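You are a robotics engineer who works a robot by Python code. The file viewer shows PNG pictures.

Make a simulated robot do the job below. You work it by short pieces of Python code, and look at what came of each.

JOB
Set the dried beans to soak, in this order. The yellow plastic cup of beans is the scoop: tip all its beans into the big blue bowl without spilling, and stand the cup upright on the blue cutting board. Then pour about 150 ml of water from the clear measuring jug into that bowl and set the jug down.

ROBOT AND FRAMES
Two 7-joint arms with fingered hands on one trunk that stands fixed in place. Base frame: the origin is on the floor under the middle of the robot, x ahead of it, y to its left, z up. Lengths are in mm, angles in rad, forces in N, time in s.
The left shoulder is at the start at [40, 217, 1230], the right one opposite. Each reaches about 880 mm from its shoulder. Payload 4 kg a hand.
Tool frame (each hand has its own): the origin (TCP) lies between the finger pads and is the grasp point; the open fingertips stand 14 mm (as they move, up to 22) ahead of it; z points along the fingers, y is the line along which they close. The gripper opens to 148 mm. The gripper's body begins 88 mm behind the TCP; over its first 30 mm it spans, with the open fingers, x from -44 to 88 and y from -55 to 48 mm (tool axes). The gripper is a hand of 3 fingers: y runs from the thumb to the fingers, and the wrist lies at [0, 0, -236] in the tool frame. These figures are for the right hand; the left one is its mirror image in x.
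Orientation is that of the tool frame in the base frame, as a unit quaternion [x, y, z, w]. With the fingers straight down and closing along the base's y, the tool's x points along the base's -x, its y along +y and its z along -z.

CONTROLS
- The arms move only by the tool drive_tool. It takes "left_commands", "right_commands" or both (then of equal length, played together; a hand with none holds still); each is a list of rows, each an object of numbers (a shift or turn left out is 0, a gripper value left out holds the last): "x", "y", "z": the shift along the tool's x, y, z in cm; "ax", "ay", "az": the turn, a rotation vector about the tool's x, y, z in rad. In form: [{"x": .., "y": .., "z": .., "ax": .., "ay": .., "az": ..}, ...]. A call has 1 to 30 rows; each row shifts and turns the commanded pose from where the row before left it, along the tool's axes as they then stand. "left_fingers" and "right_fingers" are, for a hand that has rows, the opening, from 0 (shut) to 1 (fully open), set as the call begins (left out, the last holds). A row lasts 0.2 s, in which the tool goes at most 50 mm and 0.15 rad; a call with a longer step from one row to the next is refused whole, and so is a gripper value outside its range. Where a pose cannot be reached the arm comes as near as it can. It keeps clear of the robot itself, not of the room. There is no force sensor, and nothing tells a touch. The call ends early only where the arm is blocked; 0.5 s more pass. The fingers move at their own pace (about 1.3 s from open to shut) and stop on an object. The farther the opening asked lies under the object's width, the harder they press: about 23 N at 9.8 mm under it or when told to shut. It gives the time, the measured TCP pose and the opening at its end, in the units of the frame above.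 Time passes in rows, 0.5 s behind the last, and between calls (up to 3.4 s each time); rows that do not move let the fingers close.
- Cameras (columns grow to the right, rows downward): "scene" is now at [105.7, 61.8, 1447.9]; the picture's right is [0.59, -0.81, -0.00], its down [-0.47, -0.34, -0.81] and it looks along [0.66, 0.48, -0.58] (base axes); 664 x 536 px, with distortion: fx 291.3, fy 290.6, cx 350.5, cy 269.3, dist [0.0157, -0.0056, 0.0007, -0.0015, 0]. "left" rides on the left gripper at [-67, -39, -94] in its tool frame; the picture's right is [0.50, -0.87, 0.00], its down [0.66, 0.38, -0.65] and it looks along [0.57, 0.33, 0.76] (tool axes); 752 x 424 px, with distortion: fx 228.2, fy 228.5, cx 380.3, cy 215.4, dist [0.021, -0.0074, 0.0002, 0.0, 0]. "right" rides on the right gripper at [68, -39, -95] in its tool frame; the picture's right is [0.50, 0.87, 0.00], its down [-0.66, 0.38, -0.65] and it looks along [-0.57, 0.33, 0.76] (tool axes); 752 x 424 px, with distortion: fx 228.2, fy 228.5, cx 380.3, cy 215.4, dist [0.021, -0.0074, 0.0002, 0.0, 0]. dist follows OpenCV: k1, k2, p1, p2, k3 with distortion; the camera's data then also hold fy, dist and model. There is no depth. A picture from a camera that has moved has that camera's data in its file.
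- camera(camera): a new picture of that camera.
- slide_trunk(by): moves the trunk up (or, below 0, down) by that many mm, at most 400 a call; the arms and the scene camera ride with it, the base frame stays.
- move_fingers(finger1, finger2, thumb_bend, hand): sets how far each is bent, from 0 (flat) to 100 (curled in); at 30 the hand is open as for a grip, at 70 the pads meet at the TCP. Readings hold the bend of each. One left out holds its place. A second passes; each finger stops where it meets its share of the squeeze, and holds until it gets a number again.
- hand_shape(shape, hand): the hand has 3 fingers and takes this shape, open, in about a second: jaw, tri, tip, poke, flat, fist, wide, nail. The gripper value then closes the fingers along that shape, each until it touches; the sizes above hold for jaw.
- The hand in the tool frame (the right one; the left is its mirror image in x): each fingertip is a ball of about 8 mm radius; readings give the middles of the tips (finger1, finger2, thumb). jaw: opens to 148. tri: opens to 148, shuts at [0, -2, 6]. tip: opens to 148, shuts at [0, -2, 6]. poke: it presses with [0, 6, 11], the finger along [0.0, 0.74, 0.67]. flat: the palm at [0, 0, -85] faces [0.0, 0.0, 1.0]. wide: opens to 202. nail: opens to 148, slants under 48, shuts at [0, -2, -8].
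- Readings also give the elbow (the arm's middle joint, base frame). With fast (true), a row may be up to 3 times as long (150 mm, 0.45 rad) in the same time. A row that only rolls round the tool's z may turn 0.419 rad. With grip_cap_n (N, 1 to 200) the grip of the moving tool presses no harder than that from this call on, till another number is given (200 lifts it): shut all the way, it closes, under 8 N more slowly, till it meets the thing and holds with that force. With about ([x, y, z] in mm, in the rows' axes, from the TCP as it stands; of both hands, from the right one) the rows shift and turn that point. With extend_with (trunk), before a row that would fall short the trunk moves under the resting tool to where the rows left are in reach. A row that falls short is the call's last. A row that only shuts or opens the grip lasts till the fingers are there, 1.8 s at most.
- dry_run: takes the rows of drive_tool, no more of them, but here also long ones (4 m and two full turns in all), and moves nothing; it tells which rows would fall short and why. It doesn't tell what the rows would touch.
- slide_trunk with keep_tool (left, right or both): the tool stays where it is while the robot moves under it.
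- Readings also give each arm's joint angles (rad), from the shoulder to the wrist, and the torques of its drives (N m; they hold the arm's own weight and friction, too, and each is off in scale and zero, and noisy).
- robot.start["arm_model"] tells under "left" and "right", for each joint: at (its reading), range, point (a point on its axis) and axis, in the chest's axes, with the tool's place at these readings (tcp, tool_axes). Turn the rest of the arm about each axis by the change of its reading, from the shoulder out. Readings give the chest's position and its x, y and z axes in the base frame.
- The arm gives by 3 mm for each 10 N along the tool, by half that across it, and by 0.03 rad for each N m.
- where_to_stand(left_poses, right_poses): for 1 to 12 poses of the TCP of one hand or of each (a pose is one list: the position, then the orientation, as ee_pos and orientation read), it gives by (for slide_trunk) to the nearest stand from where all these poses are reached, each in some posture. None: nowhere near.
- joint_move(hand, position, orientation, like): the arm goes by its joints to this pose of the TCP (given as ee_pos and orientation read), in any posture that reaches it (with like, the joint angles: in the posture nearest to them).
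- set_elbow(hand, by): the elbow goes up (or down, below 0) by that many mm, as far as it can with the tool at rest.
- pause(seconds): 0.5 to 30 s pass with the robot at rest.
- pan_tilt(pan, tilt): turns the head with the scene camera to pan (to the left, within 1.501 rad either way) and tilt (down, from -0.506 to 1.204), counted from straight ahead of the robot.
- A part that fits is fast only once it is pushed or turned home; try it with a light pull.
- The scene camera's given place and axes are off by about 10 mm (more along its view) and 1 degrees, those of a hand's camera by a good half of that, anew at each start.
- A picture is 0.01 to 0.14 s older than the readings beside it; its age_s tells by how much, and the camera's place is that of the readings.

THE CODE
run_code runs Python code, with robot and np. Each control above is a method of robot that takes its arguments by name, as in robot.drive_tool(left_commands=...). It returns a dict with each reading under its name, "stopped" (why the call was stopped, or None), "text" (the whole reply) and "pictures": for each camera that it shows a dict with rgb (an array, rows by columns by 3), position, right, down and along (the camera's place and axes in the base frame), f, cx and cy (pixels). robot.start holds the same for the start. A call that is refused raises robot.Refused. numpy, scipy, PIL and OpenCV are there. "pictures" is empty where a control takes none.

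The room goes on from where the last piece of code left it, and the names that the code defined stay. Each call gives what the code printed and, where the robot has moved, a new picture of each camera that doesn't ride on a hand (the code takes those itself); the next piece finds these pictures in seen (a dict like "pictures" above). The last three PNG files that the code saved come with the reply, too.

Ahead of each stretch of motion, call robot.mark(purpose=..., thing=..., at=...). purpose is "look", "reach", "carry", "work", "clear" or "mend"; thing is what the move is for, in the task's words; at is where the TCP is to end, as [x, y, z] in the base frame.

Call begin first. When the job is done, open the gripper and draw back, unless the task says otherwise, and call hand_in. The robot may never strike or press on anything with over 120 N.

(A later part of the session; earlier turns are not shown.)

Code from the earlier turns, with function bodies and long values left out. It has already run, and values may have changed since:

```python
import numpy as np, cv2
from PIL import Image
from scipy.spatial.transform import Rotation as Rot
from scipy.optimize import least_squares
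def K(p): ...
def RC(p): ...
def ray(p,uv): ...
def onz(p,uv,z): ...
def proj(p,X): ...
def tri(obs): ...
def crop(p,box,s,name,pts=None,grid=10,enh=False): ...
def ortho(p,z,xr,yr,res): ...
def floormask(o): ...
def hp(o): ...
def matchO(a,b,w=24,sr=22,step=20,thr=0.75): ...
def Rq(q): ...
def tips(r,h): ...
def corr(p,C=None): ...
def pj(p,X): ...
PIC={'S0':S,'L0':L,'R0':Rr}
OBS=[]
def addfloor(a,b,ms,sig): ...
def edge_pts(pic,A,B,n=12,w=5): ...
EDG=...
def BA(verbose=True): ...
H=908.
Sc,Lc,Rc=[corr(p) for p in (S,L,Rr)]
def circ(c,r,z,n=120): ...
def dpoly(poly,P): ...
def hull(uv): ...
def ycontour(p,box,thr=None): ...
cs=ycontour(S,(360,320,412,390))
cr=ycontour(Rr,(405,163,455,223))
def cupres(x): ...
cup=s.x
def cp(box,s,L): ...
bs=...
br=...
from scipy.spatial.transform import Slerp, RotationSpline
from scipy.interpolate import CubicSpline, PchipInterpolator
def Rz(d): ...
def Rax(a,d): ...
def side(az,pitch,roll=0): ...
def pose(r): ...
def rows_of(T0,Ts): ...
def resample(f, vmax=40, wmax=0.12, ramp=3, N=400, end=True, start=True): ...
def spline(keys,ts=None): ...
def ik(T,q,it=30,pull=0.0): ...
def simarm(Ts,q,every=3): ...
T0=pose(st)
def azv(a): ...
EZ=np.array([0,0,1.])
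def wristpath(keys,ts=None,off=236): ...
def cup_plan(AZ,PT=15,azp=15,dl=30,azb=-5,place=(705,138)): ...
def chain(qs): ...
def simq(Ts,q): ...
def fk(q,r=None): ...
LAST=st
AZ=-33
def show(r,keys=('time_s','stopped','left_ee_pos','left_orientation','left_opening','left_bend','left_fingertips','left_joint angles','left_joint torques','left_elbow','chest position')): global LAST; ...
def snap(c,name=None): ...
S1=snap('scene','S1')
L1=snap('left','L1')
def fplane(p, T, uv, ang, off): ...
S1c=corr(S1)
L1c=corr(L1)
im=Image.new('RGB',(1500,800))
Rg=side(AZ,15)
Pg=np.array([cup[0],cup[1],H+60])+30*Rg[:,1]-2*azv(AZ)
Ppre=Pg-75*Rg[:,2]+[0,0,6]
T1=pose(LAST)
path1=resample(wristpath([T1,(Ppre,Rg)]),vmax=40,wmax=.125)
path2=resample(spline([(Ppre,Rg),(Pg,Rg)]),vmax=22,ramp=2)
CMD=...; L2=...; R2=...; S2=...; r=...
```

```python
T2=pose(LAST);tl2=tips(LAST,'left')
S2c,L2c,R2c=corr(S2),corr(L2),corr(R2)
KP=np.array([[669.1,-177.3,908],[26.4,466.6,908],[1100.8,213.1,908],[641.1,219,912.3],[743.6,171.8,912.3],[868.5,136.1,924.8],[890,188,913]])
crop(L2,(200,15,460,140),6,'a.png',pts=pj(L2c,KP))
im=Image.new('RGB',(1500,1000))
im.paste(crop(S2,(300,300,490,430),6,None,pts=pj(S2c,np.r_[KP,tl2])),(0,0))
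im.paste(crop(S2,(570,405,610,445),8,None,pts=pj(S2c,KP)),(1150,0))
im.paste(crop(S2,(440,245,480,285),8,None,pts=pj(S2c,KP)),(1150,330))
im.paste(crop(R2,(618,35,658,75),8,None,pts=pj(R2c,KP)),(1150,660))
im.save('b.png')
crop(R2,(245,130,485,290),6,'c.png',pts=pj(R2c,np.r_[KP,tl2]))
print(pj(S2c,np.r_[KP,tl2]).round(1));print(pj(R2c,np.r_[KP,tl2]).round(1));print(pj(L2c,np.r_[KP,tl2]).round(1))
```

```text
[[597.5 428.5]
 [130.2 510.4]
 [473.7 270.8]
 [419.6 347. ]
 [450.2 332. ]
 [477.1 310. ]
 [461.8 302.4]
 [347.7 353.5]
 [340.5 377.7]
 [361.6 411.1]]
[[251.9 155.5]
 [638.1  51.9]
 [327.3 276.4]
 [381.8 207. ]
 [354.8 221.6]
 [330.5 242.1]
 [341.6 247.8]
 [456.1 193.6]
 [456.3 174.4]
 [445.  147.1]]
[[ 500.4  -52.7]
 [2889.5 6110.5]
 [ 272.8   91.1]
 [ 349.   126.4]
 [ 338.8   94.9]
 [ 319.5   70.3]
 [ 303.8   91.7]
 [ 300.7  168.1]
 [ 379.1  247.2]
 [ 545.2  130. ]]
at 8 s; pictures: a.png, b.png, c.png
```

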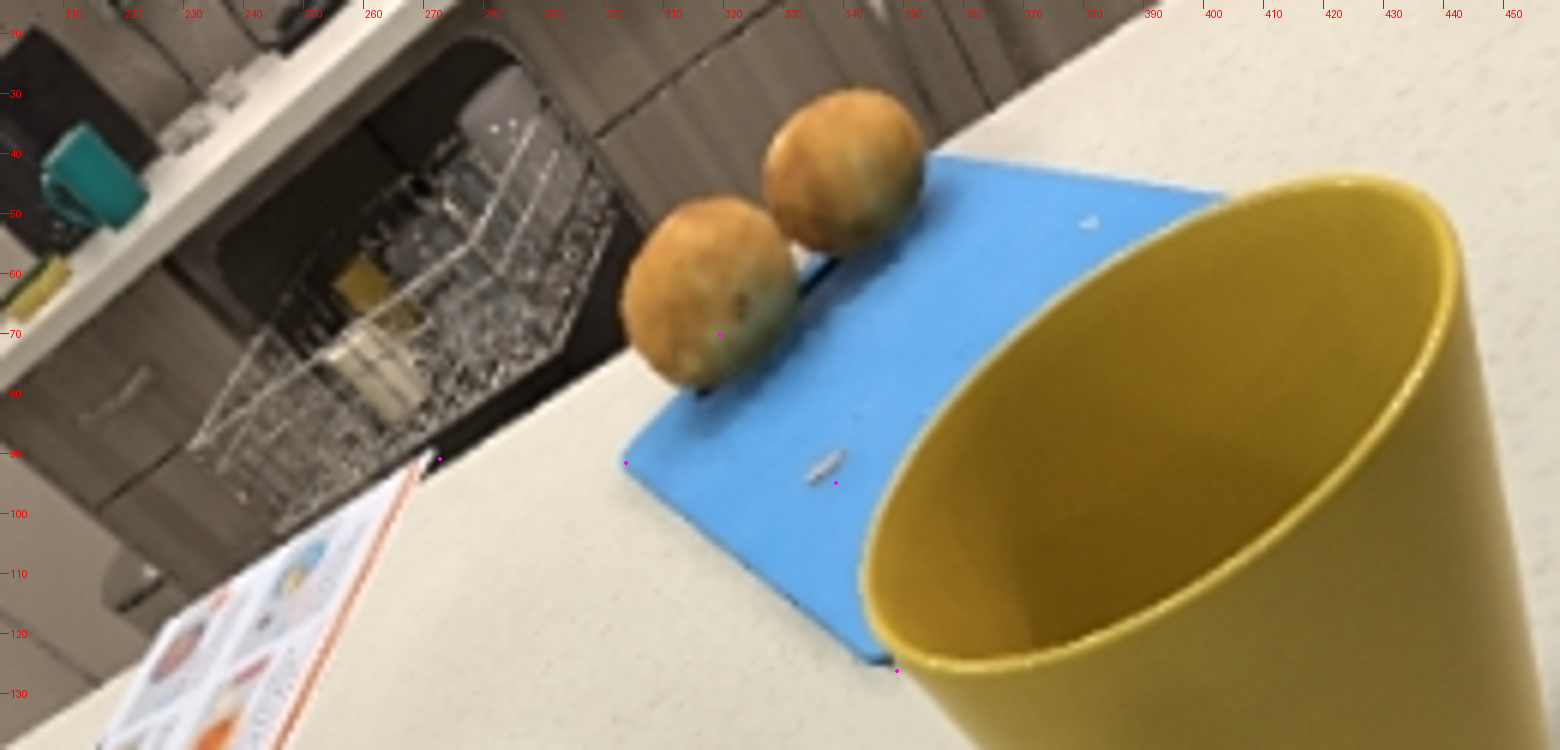

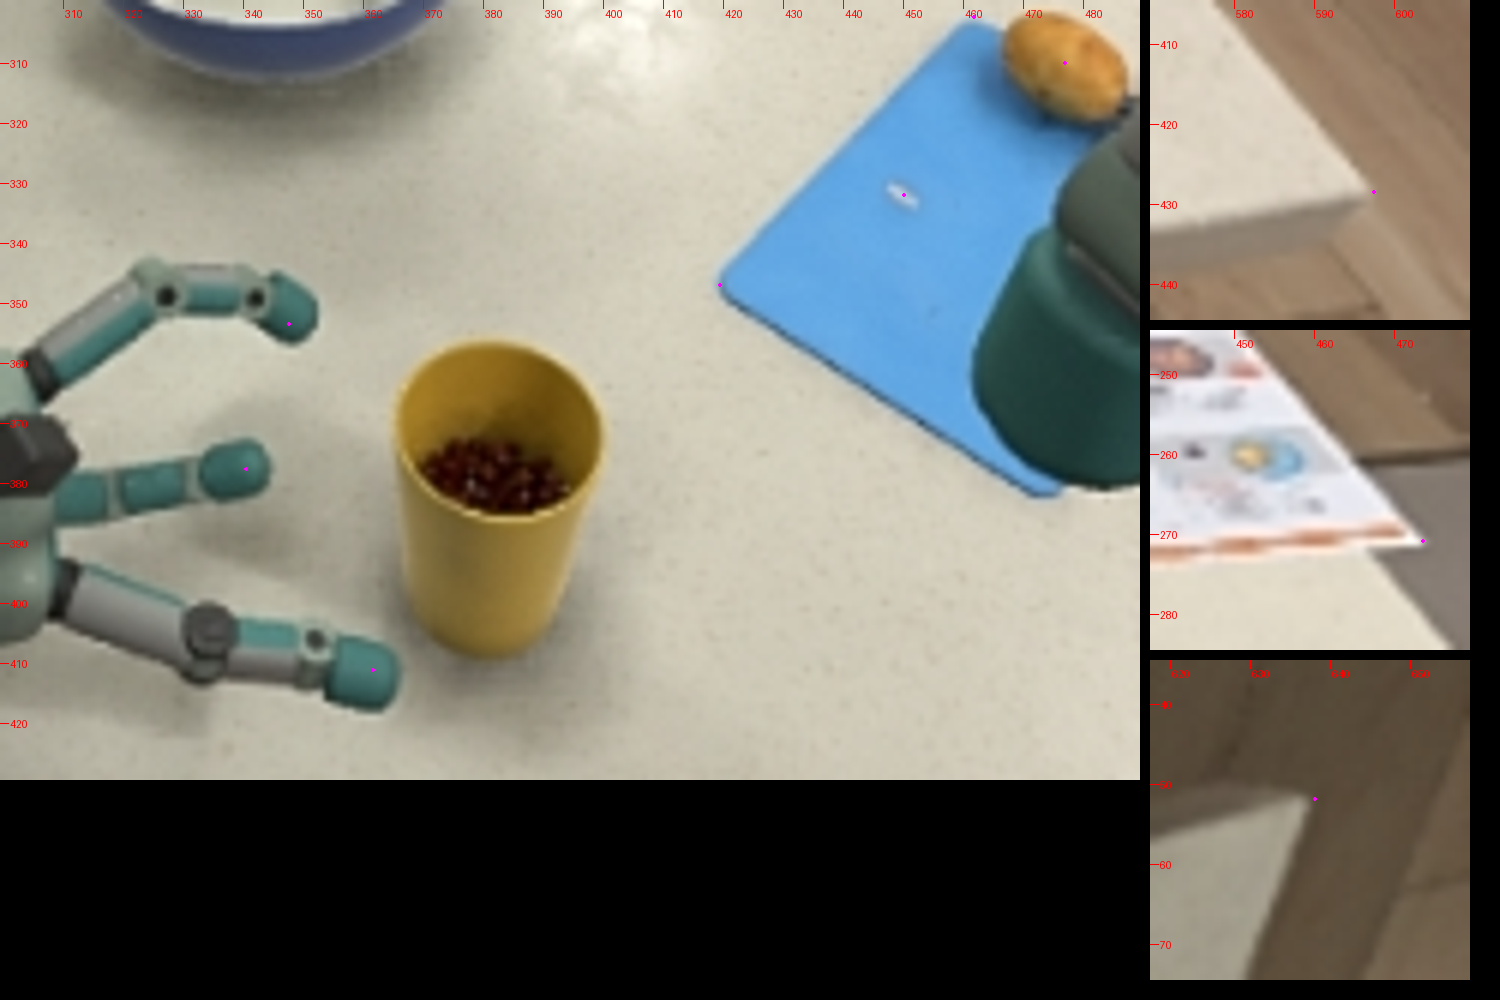

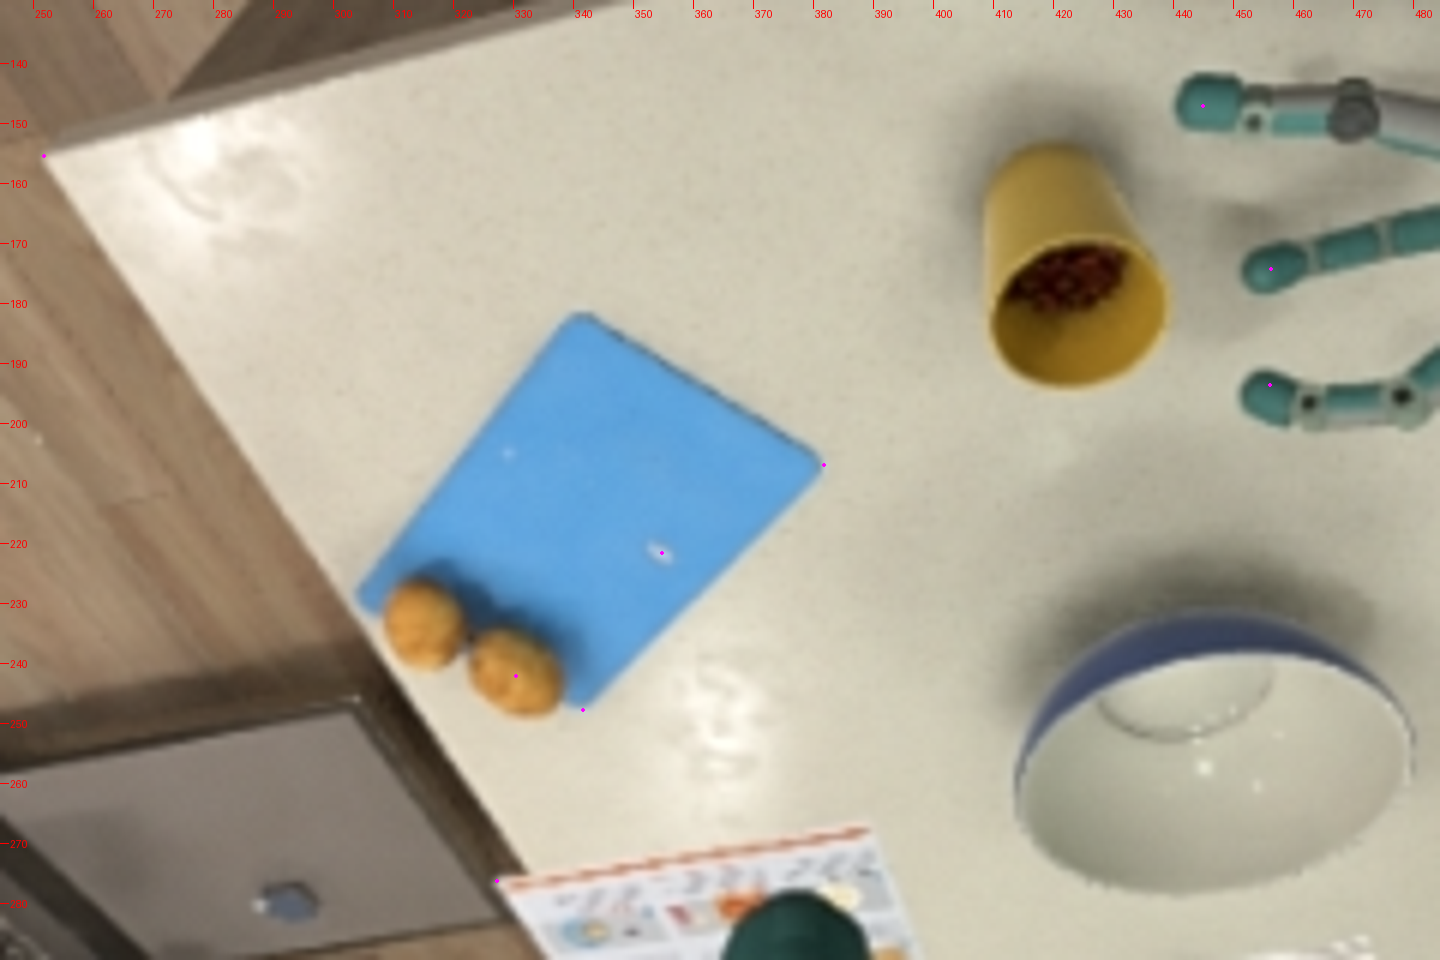

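```python
def findobs(first):
    for o in OBS:
        if o[2][0][1] is first or tuple(o[2][0][1])==tuple(first): return o
findobs((620.7,404.2))[2].extend([('S2',(597.5,428.6),.4),('R2',(251.7,155.6),.4)])
findobs((433.2,215.2))[2].extend([('R2',(638,51.6),.4)])
findobs((479.7,249.5))[2].extend([('S2',(473.7,271),.6),('R2',(326.8,276.2),.6),('L2',(271.7,88.7),.8)])
findobs((456.8,308))[2].extend([('S2',(449.8,332),.4),('R2',(354.5,221.4),.4),('L2',(336.9,92.2),.4)])
findobs((485.2,286))[2].extend([('S2',(476.8,310.3),.6),('R2',(330.5,241.6),.6),('L2',(317.7,63),.6)])
OBS.append(('board',None,[('R0',(323.5,224.3),.5),('R2',(329.2,204.8),.5),('L2',(380.9,51.5),.4)]))
OBS.append(('free',None,[('R0',(308.7,253.7),.6),('R2',(315,233.5),.6),('L2',(340,43),.6)]))
OBS.append(('known',(tl2[0],1.5),[('S2',(348,352.3),.8),('R2',(455.3,195),.8)]))
OBS.append(('known',(tl2[1],1.5),[('S2',(340,377.4),.6),('R2',(455.5,174.5),.6),('L2',(375.8,244),2)]))
OBS.append(('known',(tl2[2],1.5),[('S2',(361.5,412),.6),('R2',(444.7,146.5),.6)]))
EDG+=[('near','L2',edge_pts('L2',(541,10),(745,320),8,4)),('right','L2',edge_pts('L2',(277,89),(298,76),2,3)),('right','L2',edge_pts('L2',(360,36),(402,10),3,4))]
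CAL,xba=BA()
H=xba[18];Sc,Lc,Rc,S2c,L2c,R2c=[corr(PIC[k]) for k in('S0','L0','R0','S2','L2','R2')]
cs2=ycontour(S2,(363,350,408,415));cr2=ycontour(R2,(403,148,442,198));cl2=ycontour(L2,(340,38,470,205),0.42)
V=[(Sc,cs),(Rc,cr),(S2c,cs2),(R2c,cr2),(L2c,cl2[::3])]
def cupres(x):
    X=np.r_[circ(x[:2],x[2],x[5]),circ(x[:2],x[3],x[5]+x[4])]
    return np.concatenate([dpoly(hull(pj(p,X)),c) for p,c in V])
s=least_squares(cupres,[450,230,28,37,100,H],loss='soft_l1',f_scale=.5);print('cup',s.x.round(1),np.std(s.fun));cupf=s.x
s=least_squares(lambda x:np.r_[dpoly(pj(Sc,circ(x[:2],x[2],H+x[3])),bs),dpoly(pj(Rc,circ(x[:2],x[2],H+x[3])),br)],[656,482,105,90]);bowl=s.x;print('bowl',bowl.round(1),np.std(s.fun))
X=np.r_[circ(cupf[:2],cupf[2],cupf[5],40),circ(cupf[:2],cupf[3],cupf[5]+cupf[4],40),circ(bowl[:2],bowl[2],H+bowl[3],80)]
crop(L2,(60,20,500,340),3,'a.png',grid=50,pts=pj(L2c,X))
```

```text
cost 42.737376995151834 357 max 6.6245854468968925
[[ -0.6   3.2  -0.2  -9.   -3.    7. ]
 [  5.6   1.  -12.3   9.3  -2.9   6.2]
 [  0.1  -3.5  -1.7   5.   -2.4   8.3]]
[1.3 1.  1.5 1.3 2.3 1.1 1.2 0.9 1.8 1.7 1.6 1.8 1.4 1.1 1.5 1.5 2.2 1.3
 1.4 1.  0.  1.4 2.8 1.1]
H,t,th,edges [ 9.15029e+02  5.55100e+00  7.88000e-01 -5.41500e+00  5.90200e+00
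 -4.85300e+00]
top [ 664.8 -174.1  915. ] [[0.1, -0.1], [-0.2, 0.2], [-0.2, 0.0], [0.1, -0.2]]
top [ 27.3 459.8 915. ] [[-0.1, -0.1], [0.2, -0.1], [-0.2, 0.1]]
top [1089.8  212.1  915.1] [[0.8, 0.2], [0.2, 0.2], [0.3, 0.1], [0.3, -0.0], [-0.2, 0.8]]
board [634.1 217.  920.6] [[0.2, 0.1], [0.3, 0.1]]
board [735.4 170.8 920.7] [[0.4, -0.0], [0.3, 0.2], [0.4, 0.3], [0.3, -0.0], [-0.1, 0.2]]
free [624.2 775.3 938.9] [[0.5, 0.1], [-0.1, 0.2]]
free [692.4 846.1 940.4] [[0.0, 0.0], [-0.0, 0.0]]
free [ 447.9  227.2 1014.8] [[0.0, 0.0], [0.0, 0.1]]
free [ 648.9  477.6 1008.5] [[-0.0, 0.1], [0.0, 0.1]]
free [845.  134.  943.1] [[0.4, 0.0], [0.4, 0.4], [0.4, 0.2], [0.5, -0.1], [-0.0, 0.1]]
known [ 448.1  473.1 1260.3] [[-0.0, 0.2], [3.6, 4.0]]
known [ 304.1  473.4 1260. ] [[-0.1, 0.2], [-0.7, 1.7]]
known [ 377.2  348.6 1259.7] [[-0.2, 0.0]]
known [ 240.7   63.6 1298.1] [[-0.6, 0.0]]
known [ 382.8   66.2 1298.3] [[0.8, 1.9]]
board [713.   69.9 920.6] [[-0.1, 0.1], [0.1, 0.1], [0.1, 0.0]]
free [837.7  72.9 939.7] [[-0.2, 0.4], [0.3, -0.1], [0.1, 0.0]]
known [ 432.9  306.8 1030.8] [[-0.2, 0.5], [-0.1, -0.6]]
known [413.5 313.4 959.2] [[0.1, 0.4], [0.2, -0.1], [-1.8, -0.6]]
known [361.6 220.9 991.7] [[-0.3, -0.1], [-0.3, 0.2]]
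cup [449.4 227.6  26.3  36.  100.3 914.3] 0.39897116842813457
bowl [662.4 487.8 108.6  90. ] 0.21835276475389717
at 8 s; pictures: a.png
```

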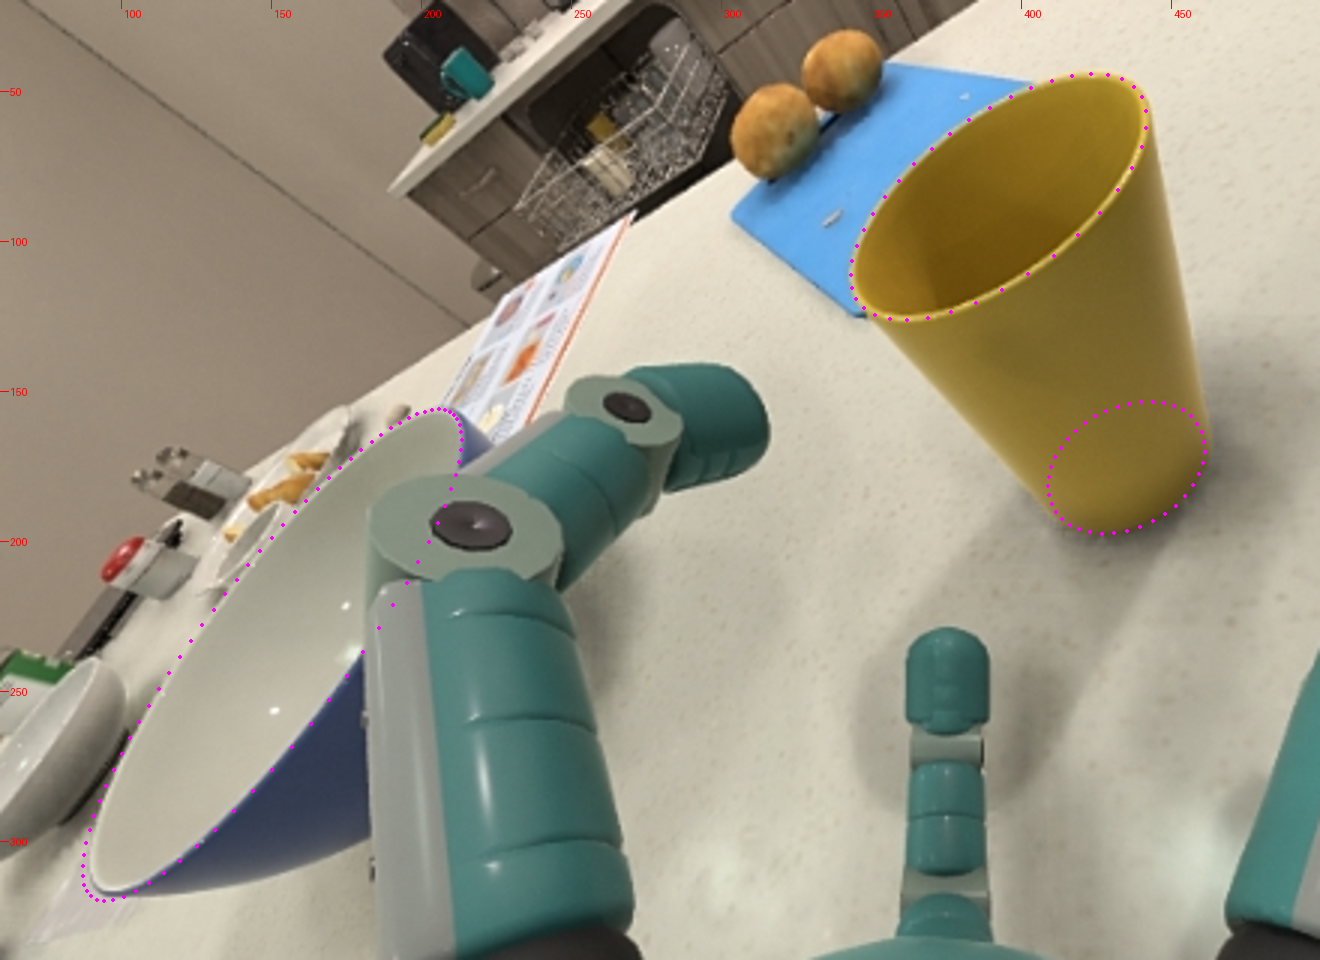

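```python
cup=cupf[:5].copy()
Pg=np.array([cup[0],cup[1],H+59])+26*Rg[:,1]-2*azv(AZ)
path2=resample(spline([CMD,(Pg,Rg)]),vmax=20,ramp=2)
r=robot.dry_run(left_commands=rows_of(T2,path2));print(r['text'])
if 'every row is in reach' in r['text']:
    robot.mark(purpose='reach',thing='yellow plastic cup of beans',at=Pg.round(0).tolist())
    r=robot.drive_tool(left_commands=rows_of(CMD,path2),grip_cap_n=16);show(r);CMD=path2[-1];print(CMD[0],Rot.from_matrix(CMD[1]).as_quat())
    L3=snap('left','L3');S3=snap('scene','S3');R3=snap('right','R3')
    X=np.r_[circ(cup[:2],cup[2],H,40),circ(cup[:2],cup[3],H+cup[4],40),tips(r,'left')]
    crop(L3,(0,0,752,424),2,'a.png',grid=50,pts=pj(corr(L3),X))
    im=Image.new('RGB',(1500,800))
    im.paste(crop(S3,(320,330,420,440),7,None),(0,0));im.paste(crop(R3,(380,120,480,230),7,None),(750,0));im.save('b.png')
```

```text
every row is in reach
left fingertips at the last pose, as now bent (base frame): [[489.0, 261.0, 1012.0], [471.0, 268.0, 941.0], [421.0, 176.0, 973.0]]
time_s 9.8
stopped None
left_ee_pos [460.4, 250.5, 974.9]
left_orientation [0.226, 0.761, -0.172, 0.584]
left_opening 102.5
left_bend [49.0, 54.0, 30.0]
left_fingertips [[-39.6, 23.0, 6.4], [33.3, 18.9, 6.5], [0.3, -86.2, 5.2]]
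left_joint angles [-0.209, 0.881, -0.272, 2.035, -2.18, 0.213, -1.915]
left_joint torques [7.54, 8.93, 3.94, 5.52, -0.11, -0.19, -0.04]
left_elbow [19.3, 492.0, 1085.1]
chest position [3.1, 2.2, 1321.1]
[461.85342139 250.47544084 974.02855626] [ 0.22532452  0.76068284 -0.17289759  0.58369247]
at 10 s; pictures: scene, a.png, b.png
```

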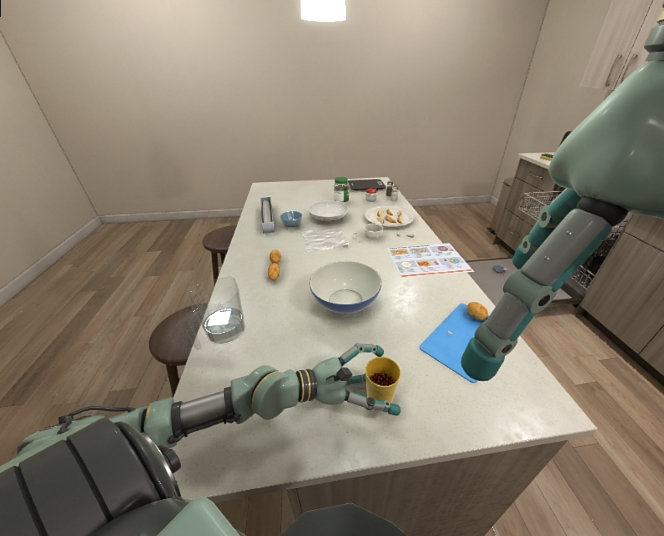

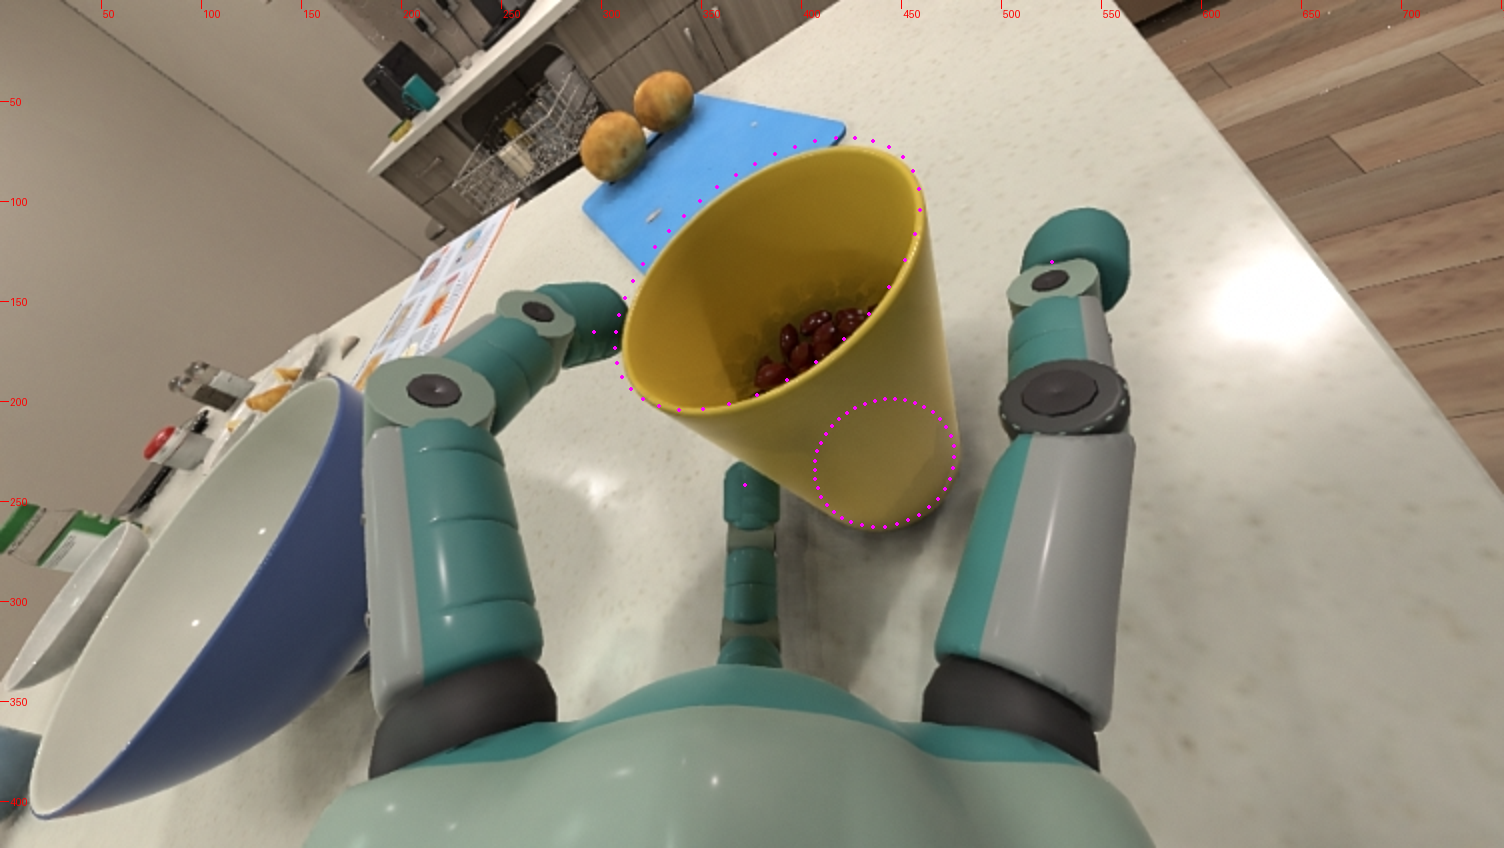

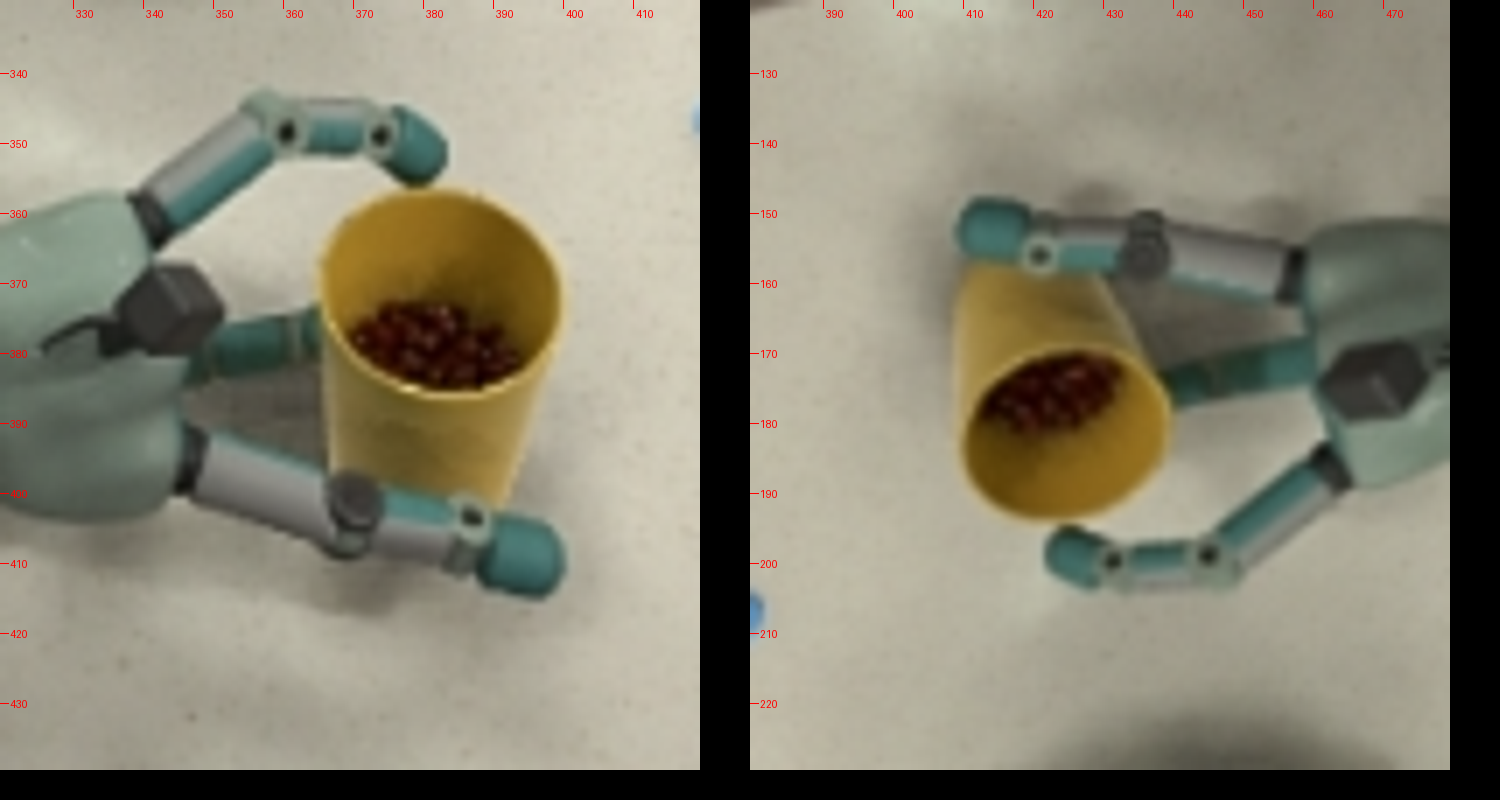

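```python
r=robot.move_fingers(finger1=61,finger2=65,thumb_bend=60,hand='left');show(r);print(r['text'][:600])
L4=snap('left','L4');S4=snap('scene','S4');R4=snap('right','R4')
X=np.r_[circ(cup[:2],cup[2],H,40),circ(cup[:2],cup[3],H+cup[4],40),tips(r,'left')]
print(tips(r,'left').round(1),[round(float(np.linalg.norm(t[:2]-cup[:2])-np.interp(t[2]-H,[0,100],cup[2:4])),1) for t in tips(r,'left')])
crop(L4,(0,0,752,424),2,'a.png',grid=50,pts=pj(corr(L4),X))
im=Image.new('RGB',(1500,800))
im.paste(crop(S4,(320,330,420,440),7,None),(0,0));im.paste(crop(R4,(380,120,480,230),7,None),(750,0));im.save('b.png')
```

```text
time_s 11.2
stopped None
left_ee_pos [460.1, 250.6, 974.6]
left_orientation [0.226, 0.761, -0.172, 0.583]
left_opening 68.8
left_bend [54.0, 57.0, 58.0]
left_fingertips [[-29.4, 22.9, 7.8], [24.1, 20.0, 9.4], [-0.4, -56.0, 12.9]]
left_joint angles [-0.211, 0.881, -0.272, 2.035, -2.18, 0.213, -1.915]
left_joint torques [7.65, 9.75, 4.25, 5.69, 0.0, -0.34, -0.02]
left_elbow [19.6, 491.2, 1082.3]
chest position [2.9, 2.3, 1321.1]
time_s: 11.2
left_ee_pos: [460.1, 250.6, 974.6]
left_orientation: [0.226, 0.761, -0.172, 0.583]
left_opening: 68.8
left_shape: fingers
left_bend: [54.0, 57.0, 58.0]
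left_fingertips: [[-29.4, 22.9, 7.8], [24.1, 20.0, 9.4], [-0.4, -56.0, 12.9]]
left_joint angles: [-0.211, 0.881, -0.272, 2.035, -2.18, 0.213, -1.915]
left_joint torques: [7.65, 9.75, 4.25, 5.69, 0.0, -0.34, -0.02]
left_elbow: [19.6, 491.2, 1082.3]
right_ee_pos: [312.9, 23.4, 1395.0]
right_orientation: [-0.001, 1.0, -0.002, -0.001]
right_opening: 147.7
right_shape: jaw
right_bend: [30.0, 30.0, 30.0]
right_fingertips: [[71.1, 41.4, 6
[[ 485.3  261.5 1001. ]
 [ 473.4  265.9  948.9]
 [ 440.1  196.8  971.5]] [14.7, 15.6, 0.3]
at 11 s; pictures: scene, a.png, b.png
```

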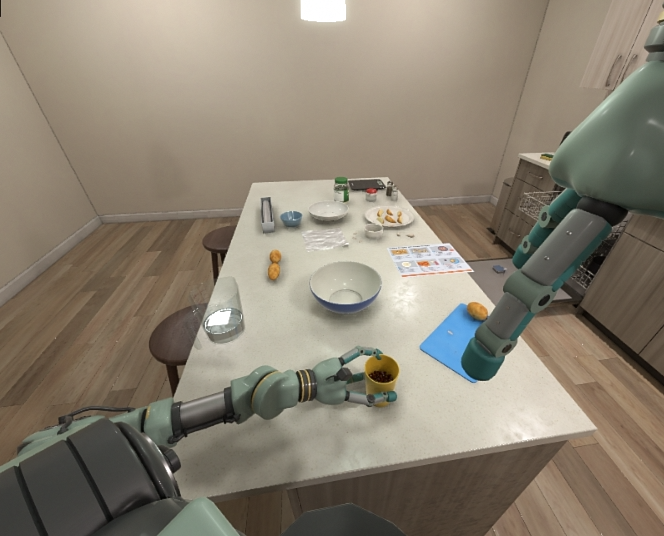

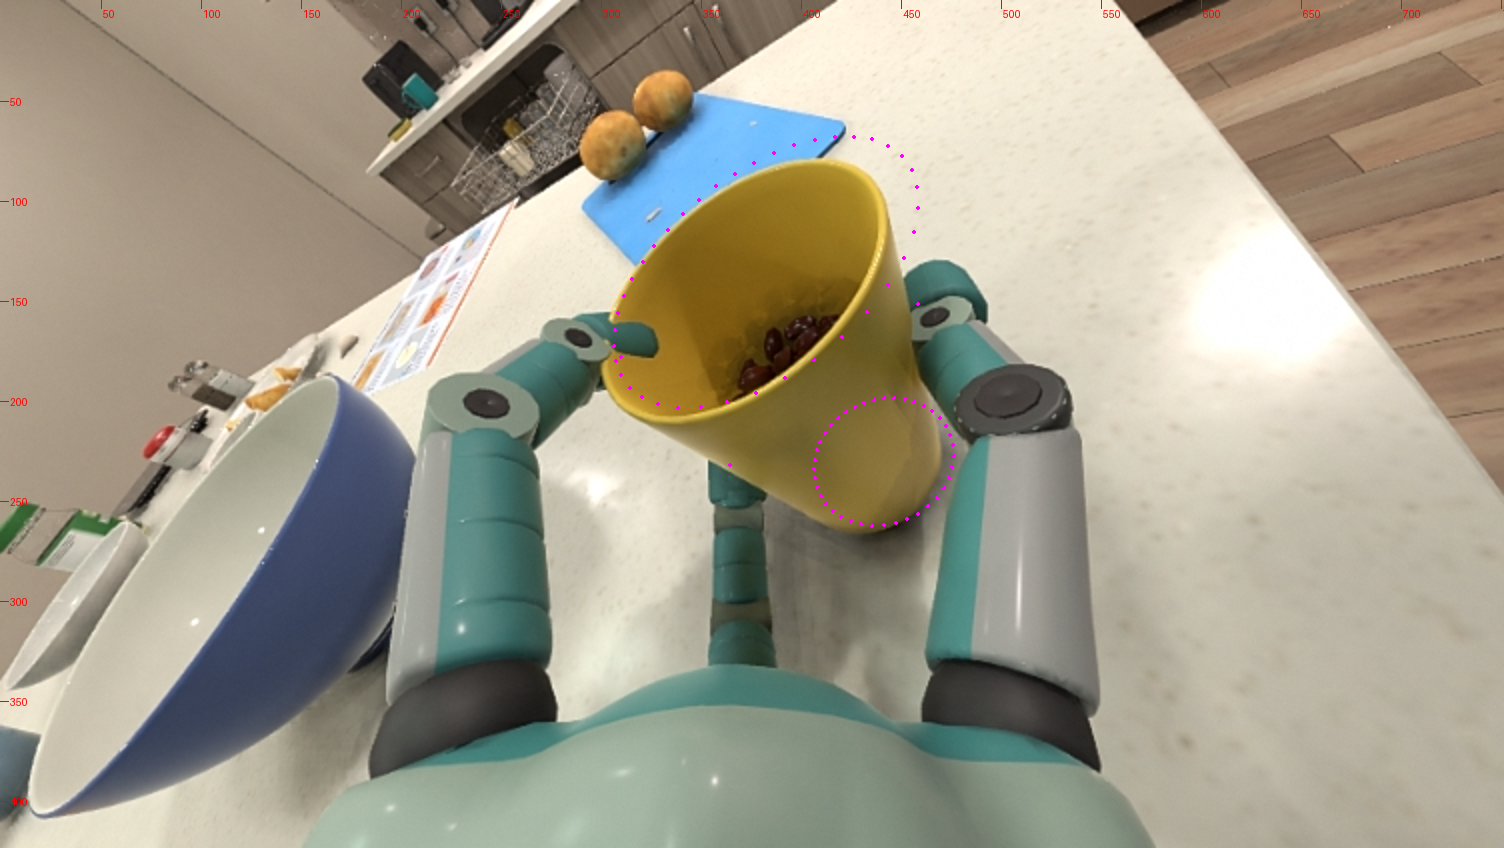

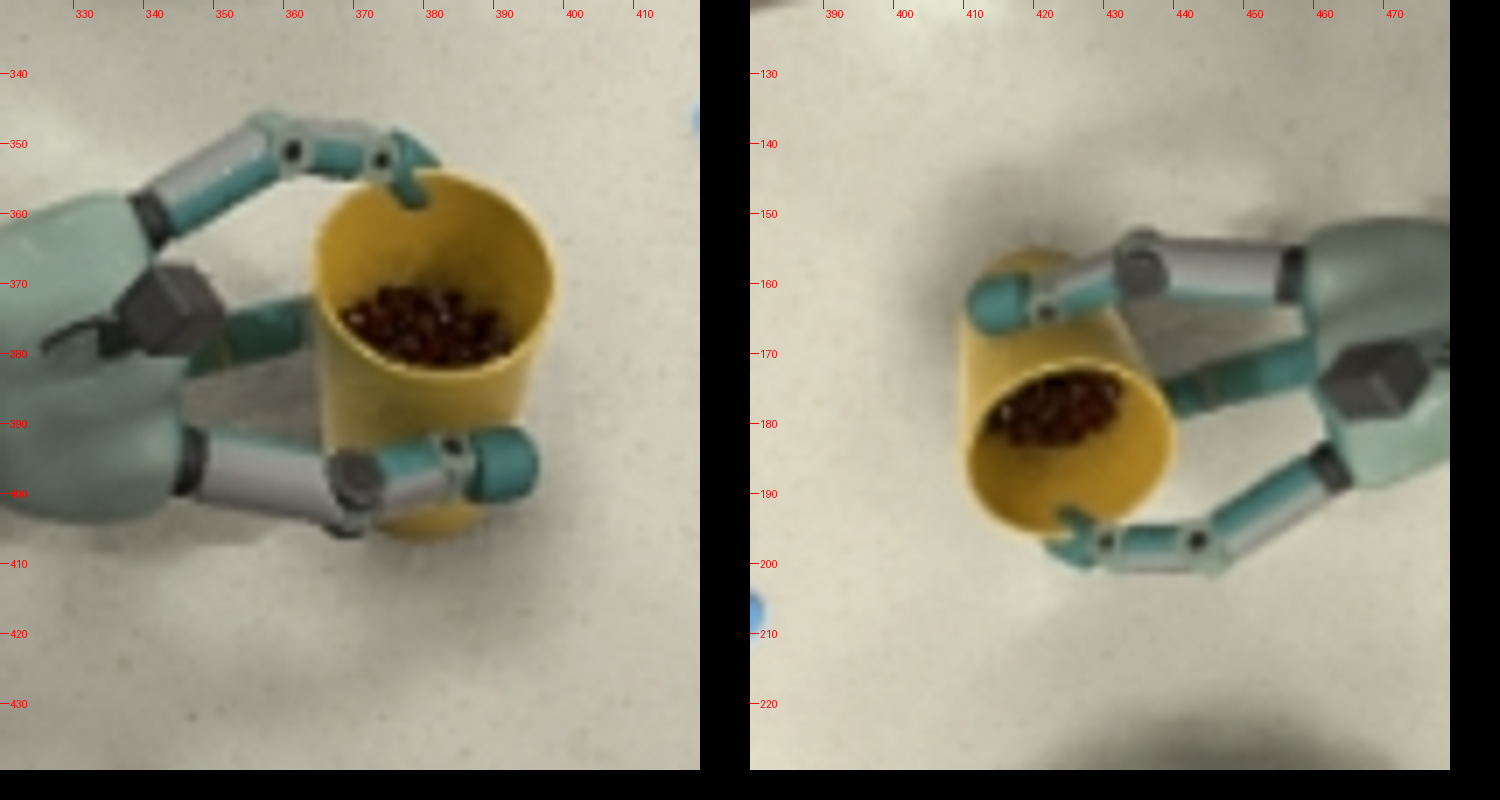

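```python
def cup_pts(base,ax,n=60):
    ax=ax/np.linalg.norm(ax);u=np.cross(ax,[.3,.9,.1]);u/=np.linalg.norm(u);v=np.cross(ax,u);a=np.linspace(0,2*np.pi,n,endpoint=False)
    c=np.cos(a)[:,None]*u+np.sin(a)[:,None]*v
    return np.r_[base+cup[2]*c,base+cup[4]*ax+cup[3]*c]
def fitcup(V,b0,a0):
    u=np.cross(a0,[.3,.9,.1]);u/=np.linalg.norm(u);v=np.cross(a0,u)
    def res(x):
        X=cup_pts(x[:3],a0+x[3]*u+x[4]*v);return np.concatenate([dpoly(hull(pj(p,X)),c) for p,c in V])
    s=least_squares(res,[*b0,0,0],loss='cauchy',f_scale=.7,x_scale=[1,1,1,.01,.01]);a=a0+s.x[3]*u+s.x[4]*v
    return s.x[:3],a/np.linalg.norm(a),np.median(np.abs(s.fun))
def yhull(p,box,thr):
    x0,y0,x1,y1=box;s=4
    a=cv2.resize(p['rgb'][y0:y1,x0:x1],None,fx=s,fy=s,interpolation=cv2.INTER_CUBIC).astype(float)
    m=(((a[...,0]-a[...,2])/(a[...,0]+5)>thr)&(a[...,1]>0.68*a[...,0])&(a[...,0]>50)).astype(np.uint8)
    cs_=[c[:,0] for c in cv2.findContours(m,cv2.RETR_EXTERNAL,cv2.CHAIN_APPROX_NONE)[0] if cv2.contourArea(c)>300]
    c=np.concatenate(cs_);c=(c+.5)/s-.5+[x0,y0];h=hull(c);k=np.abs(dpoly(h,c))<.5
    c=c[k];return c[::max(1,len(c)//70)]
T4=pose(LAST)
V3=[(corr(S3),yhull(S3,(360,350,405,412),.36)),(corr(R3),yhull(R3,(403,148,444,200),.36)),(corr(L3),yhull(L3,(300,65,490,275),.38))]
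V4=[(corr(S4),yhull(S4,(360,350,405,412),.36)),(corr(R4),yhull(R4,(403,148,444,200),.36)),(corr(L4),yhull(L4,(295,65,490,275),.38))]
print('before',fitcup(V3,np.array([*cup[:2],H]),EZ))
b4,a4,e=fitcup(V4,np.array([cup[0]+3,cup[1]+6,H]),EZ);print('after',b4,a4,e)
bT=T4[1].T@(b4-T4[0]);aT=T4[1].T@a4;print(bT,aT)
# bowl with the close views
bl2=np.array([(90.5,312),(96,290),(110,262),(135,225),(165,188),(195,162),(207,156),(213,160),(105,314),(125,300),(150,273),(175,243)],float)
bl3=np.array([(15.5,403),(24,372),(45,330),(80,270),(120,218),(150,194),(163,188),(169,196),(160,230),(130,287),(95,335),(60,377),(30,404)],float)
s=least_squares(lambda x:np.r_[dpoly(pj(Sc,circ(x[:2],x[2],H+x[3])),bs),dpoly(pj(Rc,circ(x[:2],x[2],H+x[3])),br),.3*dpoly(pj(corr(L3),circ(x[:2],x[2],H+x[3])),bl3)],bowl,loss='soft_l1');print('bowl',s.x.round(1),np.std(s.fun));bowl=s.x
crop(L4,(0,0,752,424),2,'a.png',grid=50,pts=pj(corr(L4),np.r_[cup_pts(b4,a4),circ(bowl[:2],bowl[2],H+bowl[3])]))
```

```text
before (array([448.50832695, 227.94946838, 913.24546358]), array([ 0.00386751, -0.00471161,  0.99998142]), np.float64(0.6151732230043407))
after [452.31521528 233.19430422 913.80274391] [ 0.00705597 -0.00672233  0.99995251] 0.46463451771386
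[ 57.89144625 -18.94261908  18.69826464] [-9.67844042e-01 -6.16271835e-05 -2.51551002e-01]
bowl [668.  492.3 109.6  85.5] 0.4395176363844273
at 11 s; pictures: a.png
```

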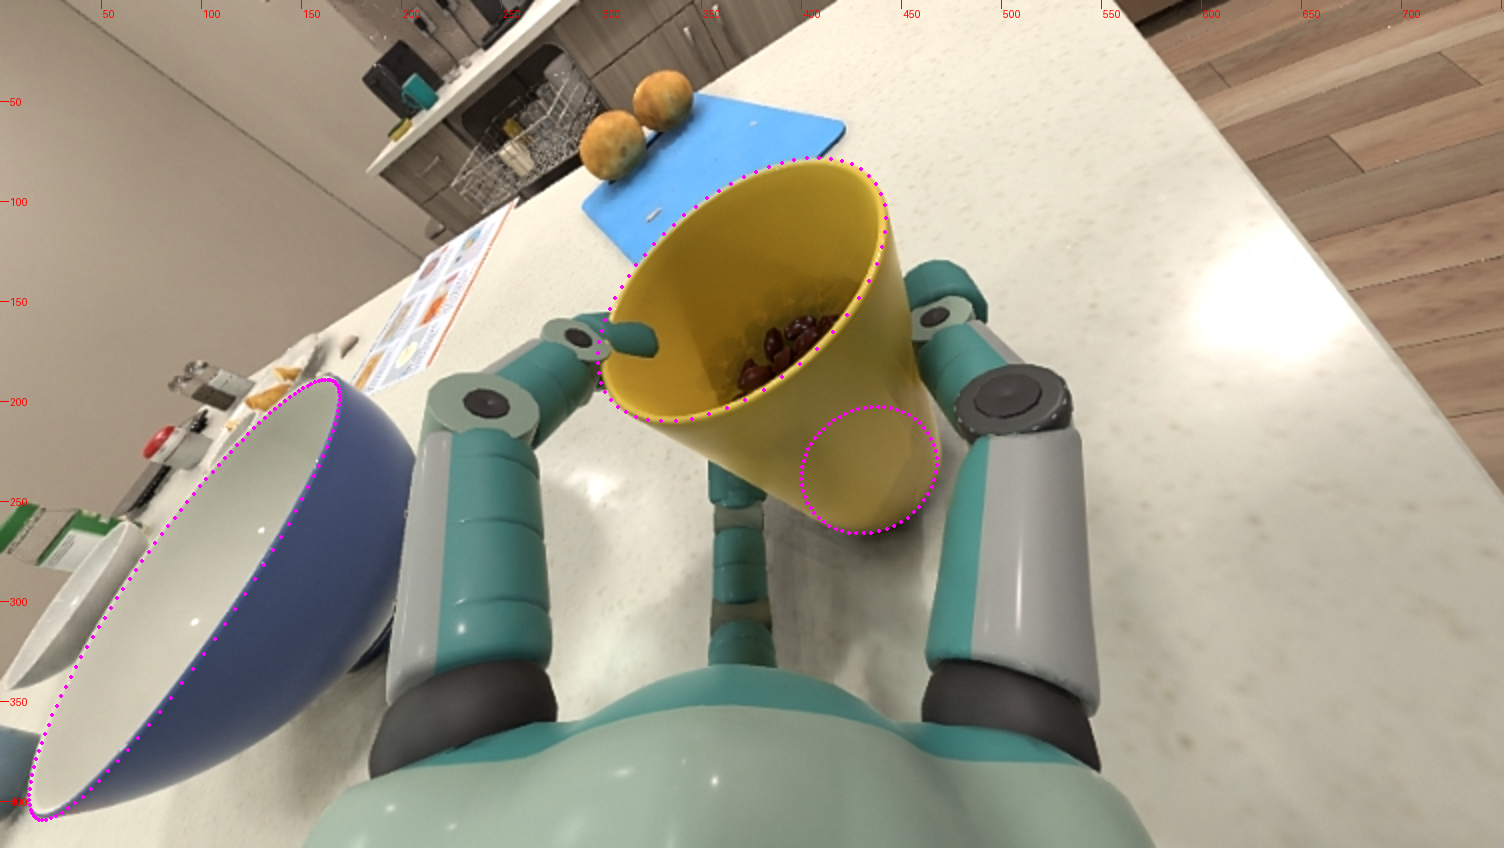

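```python
H=914.;BC=np.array([666.,491.]);BR=110.;BZ=1002.
def seg(a,b,r,n=5): return [(*(np.array(a)+t*(np.array(b,float)-a)),r) for t in np.linspace(0,1,n)]
def hand_spheres(ft):
    out=[]
    for t,ang in zip(ft,(150,30,270)):
        e=azv(ang);rr=np.hypot(t[0],t[1]);pip=np.interp(rr,[8,38,82,110],[48,60,66,75])*e+[0,0,-42];dip=np.interp(rr,[8,38,82,110],[28,53,76,100])*e+[0,0,-10]
        out+=seg(36*e+[0,0,-90],pip,12)+seg(pip,dip,11)+seg(dip,t,10)
    for z in(-100,-120):
        for a in range(0,360,30):out.append((*(34*azv(a)+[0,0,z]),16))
    out+=seg([0,0,-140],[0,0,-180],36,3)+seg([0,0,-200],[0,0,-240],55,3)+[(-71,-41,-102,19)]+seg([-35,-20,-110],[-71,-41,-110],10)
    return np.array(out)
zz=np.linspace(0,1,25);prof=np.c_[40+(BR-40)*np.sqrt(1-(1-zz)**2*0.97)*1.0-12*(1-zz),H+6+(BZ-H-6)*zz];prof=np.r_[[[0,H+10],[20,H+10]],prof]
def clear(T,SP):
    W=SP[:,:3]@T[1].T+T[0];rz=np.c_[np.linalg.norm(W[:,:2]-BC,axis=1),W[:,2]]
    d=np.linalg.norm(rz[:,None]-prof[None],axis=2).min(1)-SP[:,3]
    return min(d.min(),(W[:,2]-H-SP[:,3]).min()),int(d.argmin())
cp_=cup_pts(bT,aT,24);cupS=np.concatenate([cp_[:24]+t*(cp_[24:]-cp_[:24]) for t in np.linspace(0,1,9)])
SPc=np.r_[hand_spheres(LAST['left_fingertips']),np.c_[cupS,np.zeros(len(cupS))]]
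def lipof(R):
    a=R@aT;d=-EZ+a*(a@EZ);d/=np.linalg.norm(d);return R@(bT+cup[4]*aT)+cup[3]*d,a
def tilt(th,lipz,back,azp=-14,dl=33,k=0.08):
    R=Rax(np.cross(EZ,azv(90-dl)),th)@side(0,15)
    R=Rz(azp-np.degrees(np.arctan2(R[1,2],R[0,2]))-k*th)@R
    l,a=lipof(R);h=np.array([a[0],a[1],0]);h/=np.linalg.norm(h)
    return np.array([*BC,H+lipz])-back*h-l,R
for th in range(30,141,10):
    o=[]
    for back in(15,30):
        for lz in range(60,220,2):
            c,i=clear(tilt(th,lz,back),SPc)
            if c>13:break
        o.append((lz,i))
    T=tilt(th,lz,back);a=T[1]@aT
    print(th,o,T[0].round(0),'toolz',T[1][:,2].round(2),'psi %.0f'%np.degrees(np.arctan2(a[1],a[0])))
```

```text
30 [(166, 90), (176, 101)] [ 612.  446. 1067.] toolz [ 0.84 -0.25 -0.49] psi 51
40 [(160, 101), (170, 97)] [ 614.  438. 1068.] toolz [ 0.81 -0.25 -0.54] psi 56
50 [(152, 95), (158, 97)] [ 619.  432. 1064.] toolz [ 0.78 -0.25 -0.57] psi 62
60 [(144, 97), (140, 24)] [ 625.  426. 1054.] toolz [ 0.77 -0.26 -0.59] psi 68
70 [(126, 97), (128, 27)] [ 633.  423. 1049.] toolz [ 0.77 -0.27 -0.58] psi 74
80 [(112, 24), (116, 28)] [ 641.  421. 1045.] toolz [ 0.77 -0.29 -0.56] psi 81
90 [(98, 24), (104, 29)] [ 648.  423. 1040.] toolz [ 0.79 -0.31 -0.53] psi 86
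100 [(84, 24), (92, 29)] [ 654.  426. 1035.] toolz [ 0.82 -0.33 -0.47] psi 91
110 [(74, 49), (78, 29)] [ 657.  431. 1026.] toolz [ 0.84 -0.35 -0.41] psi 94
120 [(78, 49), (78, 49)] [ 659.  437. 1031.] toolz [ 0.87 -0.38 -0.33] psi 97
130 [(84, 50), (84, 49)] [ 660.  443. 1040.] toolz [ 0.88 -0.4  -0.24] psi 99
140 [(98, 75), (98, 75)] [ 659.  451. 1056.] toolz [ 0.9  -0.42 -0.14] psi 99
at 11 s; pictures: none, as the robot has not moved
```

```python
LZ=PchipInterpolator([20,30,50,60,70,80,90,100,110,120,135],[192,186,166,153,139,125,113,103,97,96,102])
def cpour(th): return tilt(th,float(LZ(th)),float(np.interp(th,[20,60],[45,24])))
Pg,Rg=CMD
carry=resample(spline([CMD,(Pg+[6,8,45],Rg),(np.array([535,345,1068.]),Slerp([0,1],Rot.from_matrix([Rg,cpour(40)[1]]))(.35).as_matrix()),cpour(40)]),vmax=32,wmax=.09)
pour=[cpour(t) for t in [42,46,51,56,61,65,69,72,75,78,81,84,87,90,93,96,99,102,105,108,112,116,121,126,131,134,135]]
print(len(carry),[round(clear(T,SPc)[0]) for T in carry],[round(clear(T,SPc)[0]) for T in pour])
q=simarm(carry+pour,LAST['left_joint angles'])
r=robot.dry_run(left_commands=rows_of(CMD,carry+pour[1::2]));print(r['text'])
```

```text
15 [6, 23, 49, 67, 79, 88, 72, 55, 42, 33, 29, 21, 18, 18, 19] [19, 20, 22, 23, 25, 27, 26, 26, 25, 25, 24, 24, 24, 24, 24, 25, 26, 27, 28, 30, 34, 34, 32, 30, 29, 28, 27]
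0 [462. 251. 981.] [-0.22  0.87 -0.24  2.06 -2.2   0.26 -1.9 ] elbow [  15.  492. 1081.] err 0.000
3 [ 485.  281. 1042.] [-0.18  0.93 -0.09  2.13 -2.21  0.44 -1.8 ] elbow [  29.  509. 1101.] err 0.000
6 [ 535.  345. 1068.] [-0.02  0.98 -0.03  2.   -2.15  0.63 -1.65] elbow [  64.  519. 1116.] err 0.000
9 [ 575.  394. 1073.] [ 0.16  0.98 -0.07  1.84 -2.18  0.8  -1.5 ] elbow [ 100.  518. 1123.] err 0.000
12 [ 605.  428. 1075.] [ 0.34  0.97 -0.14  1.7  -2.24  0.98 -1.34] elbow [ 136.  516. 1134.] err 0.000
15 [ 613.  434. 1075.] [ 0.4   0.96 -0.16  1.66 -2.27  1.05 -1.27] elbow [ 149.  513. 1137.] err 0.000
18 [ 624.  432. 1069.] [ 0.47  0.91 -0.17  1.6  -2.31  1.15 -1.08] elbow [ 168.  501. 1131.] err 0.000
21 [ 634.  429. 1061.] [ 0.49  0.85 -0.14  1.54 -2.34  1.2  -0.89] elbow [ 181.  487. 1120.] err 0.000
24 [ 641.  427. 1055.] [ 0.49  0.8  -0.09  1.51 -2.35  1.21 -0.77] elbow [ 186.  476. 1109.] err 0.000
27 [ 647.  428. 1050.] [ 0.48  0.75 -0.04  1.47 -2.34  1.21 -0.67] elbow [ 190.  465. 1099.] err 0.000
30 [ 652.  430. 1047.] [ 0.47  0.7   0.03  1.42 -2.31  1.19 -0.6 ] elbow [ 193.  453. 1088.] err 0.000
33 [ 655.  434. 1045.] [ 0.46  0.66  0.1   1.38 -2.26  1.18 -0.55] elbow [ 194.  442. 1078.] err 0.000
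36 [ 658.  440. 1047.] [ 0.46  0.61  0.19  1.32 -2.18  1.17 -0.52] elbow [ 196.  430. 1069.] err 0.000
39 [ 659.  450. 1056.] [ 0.46  0.56  0.3   1.24 -2.04  1.18 -0.51] elbow [ 200.  417. 1061.] err 0.000
41 [ 659.  453. 1060.] [ 0.46  0.55  0.33  1.21 -2.    1.19 -0.51] elbow [ 202.  415. 1060.] err 0.000
every row is in reach
left fingertips at the last pose, as now bent (base frame): [[658.0, 452.0, 1022.0], [654.0, 421.0, 1064.0], [694.0, 484.0, 1090.0]]
at 11 s; pictures: scene
```

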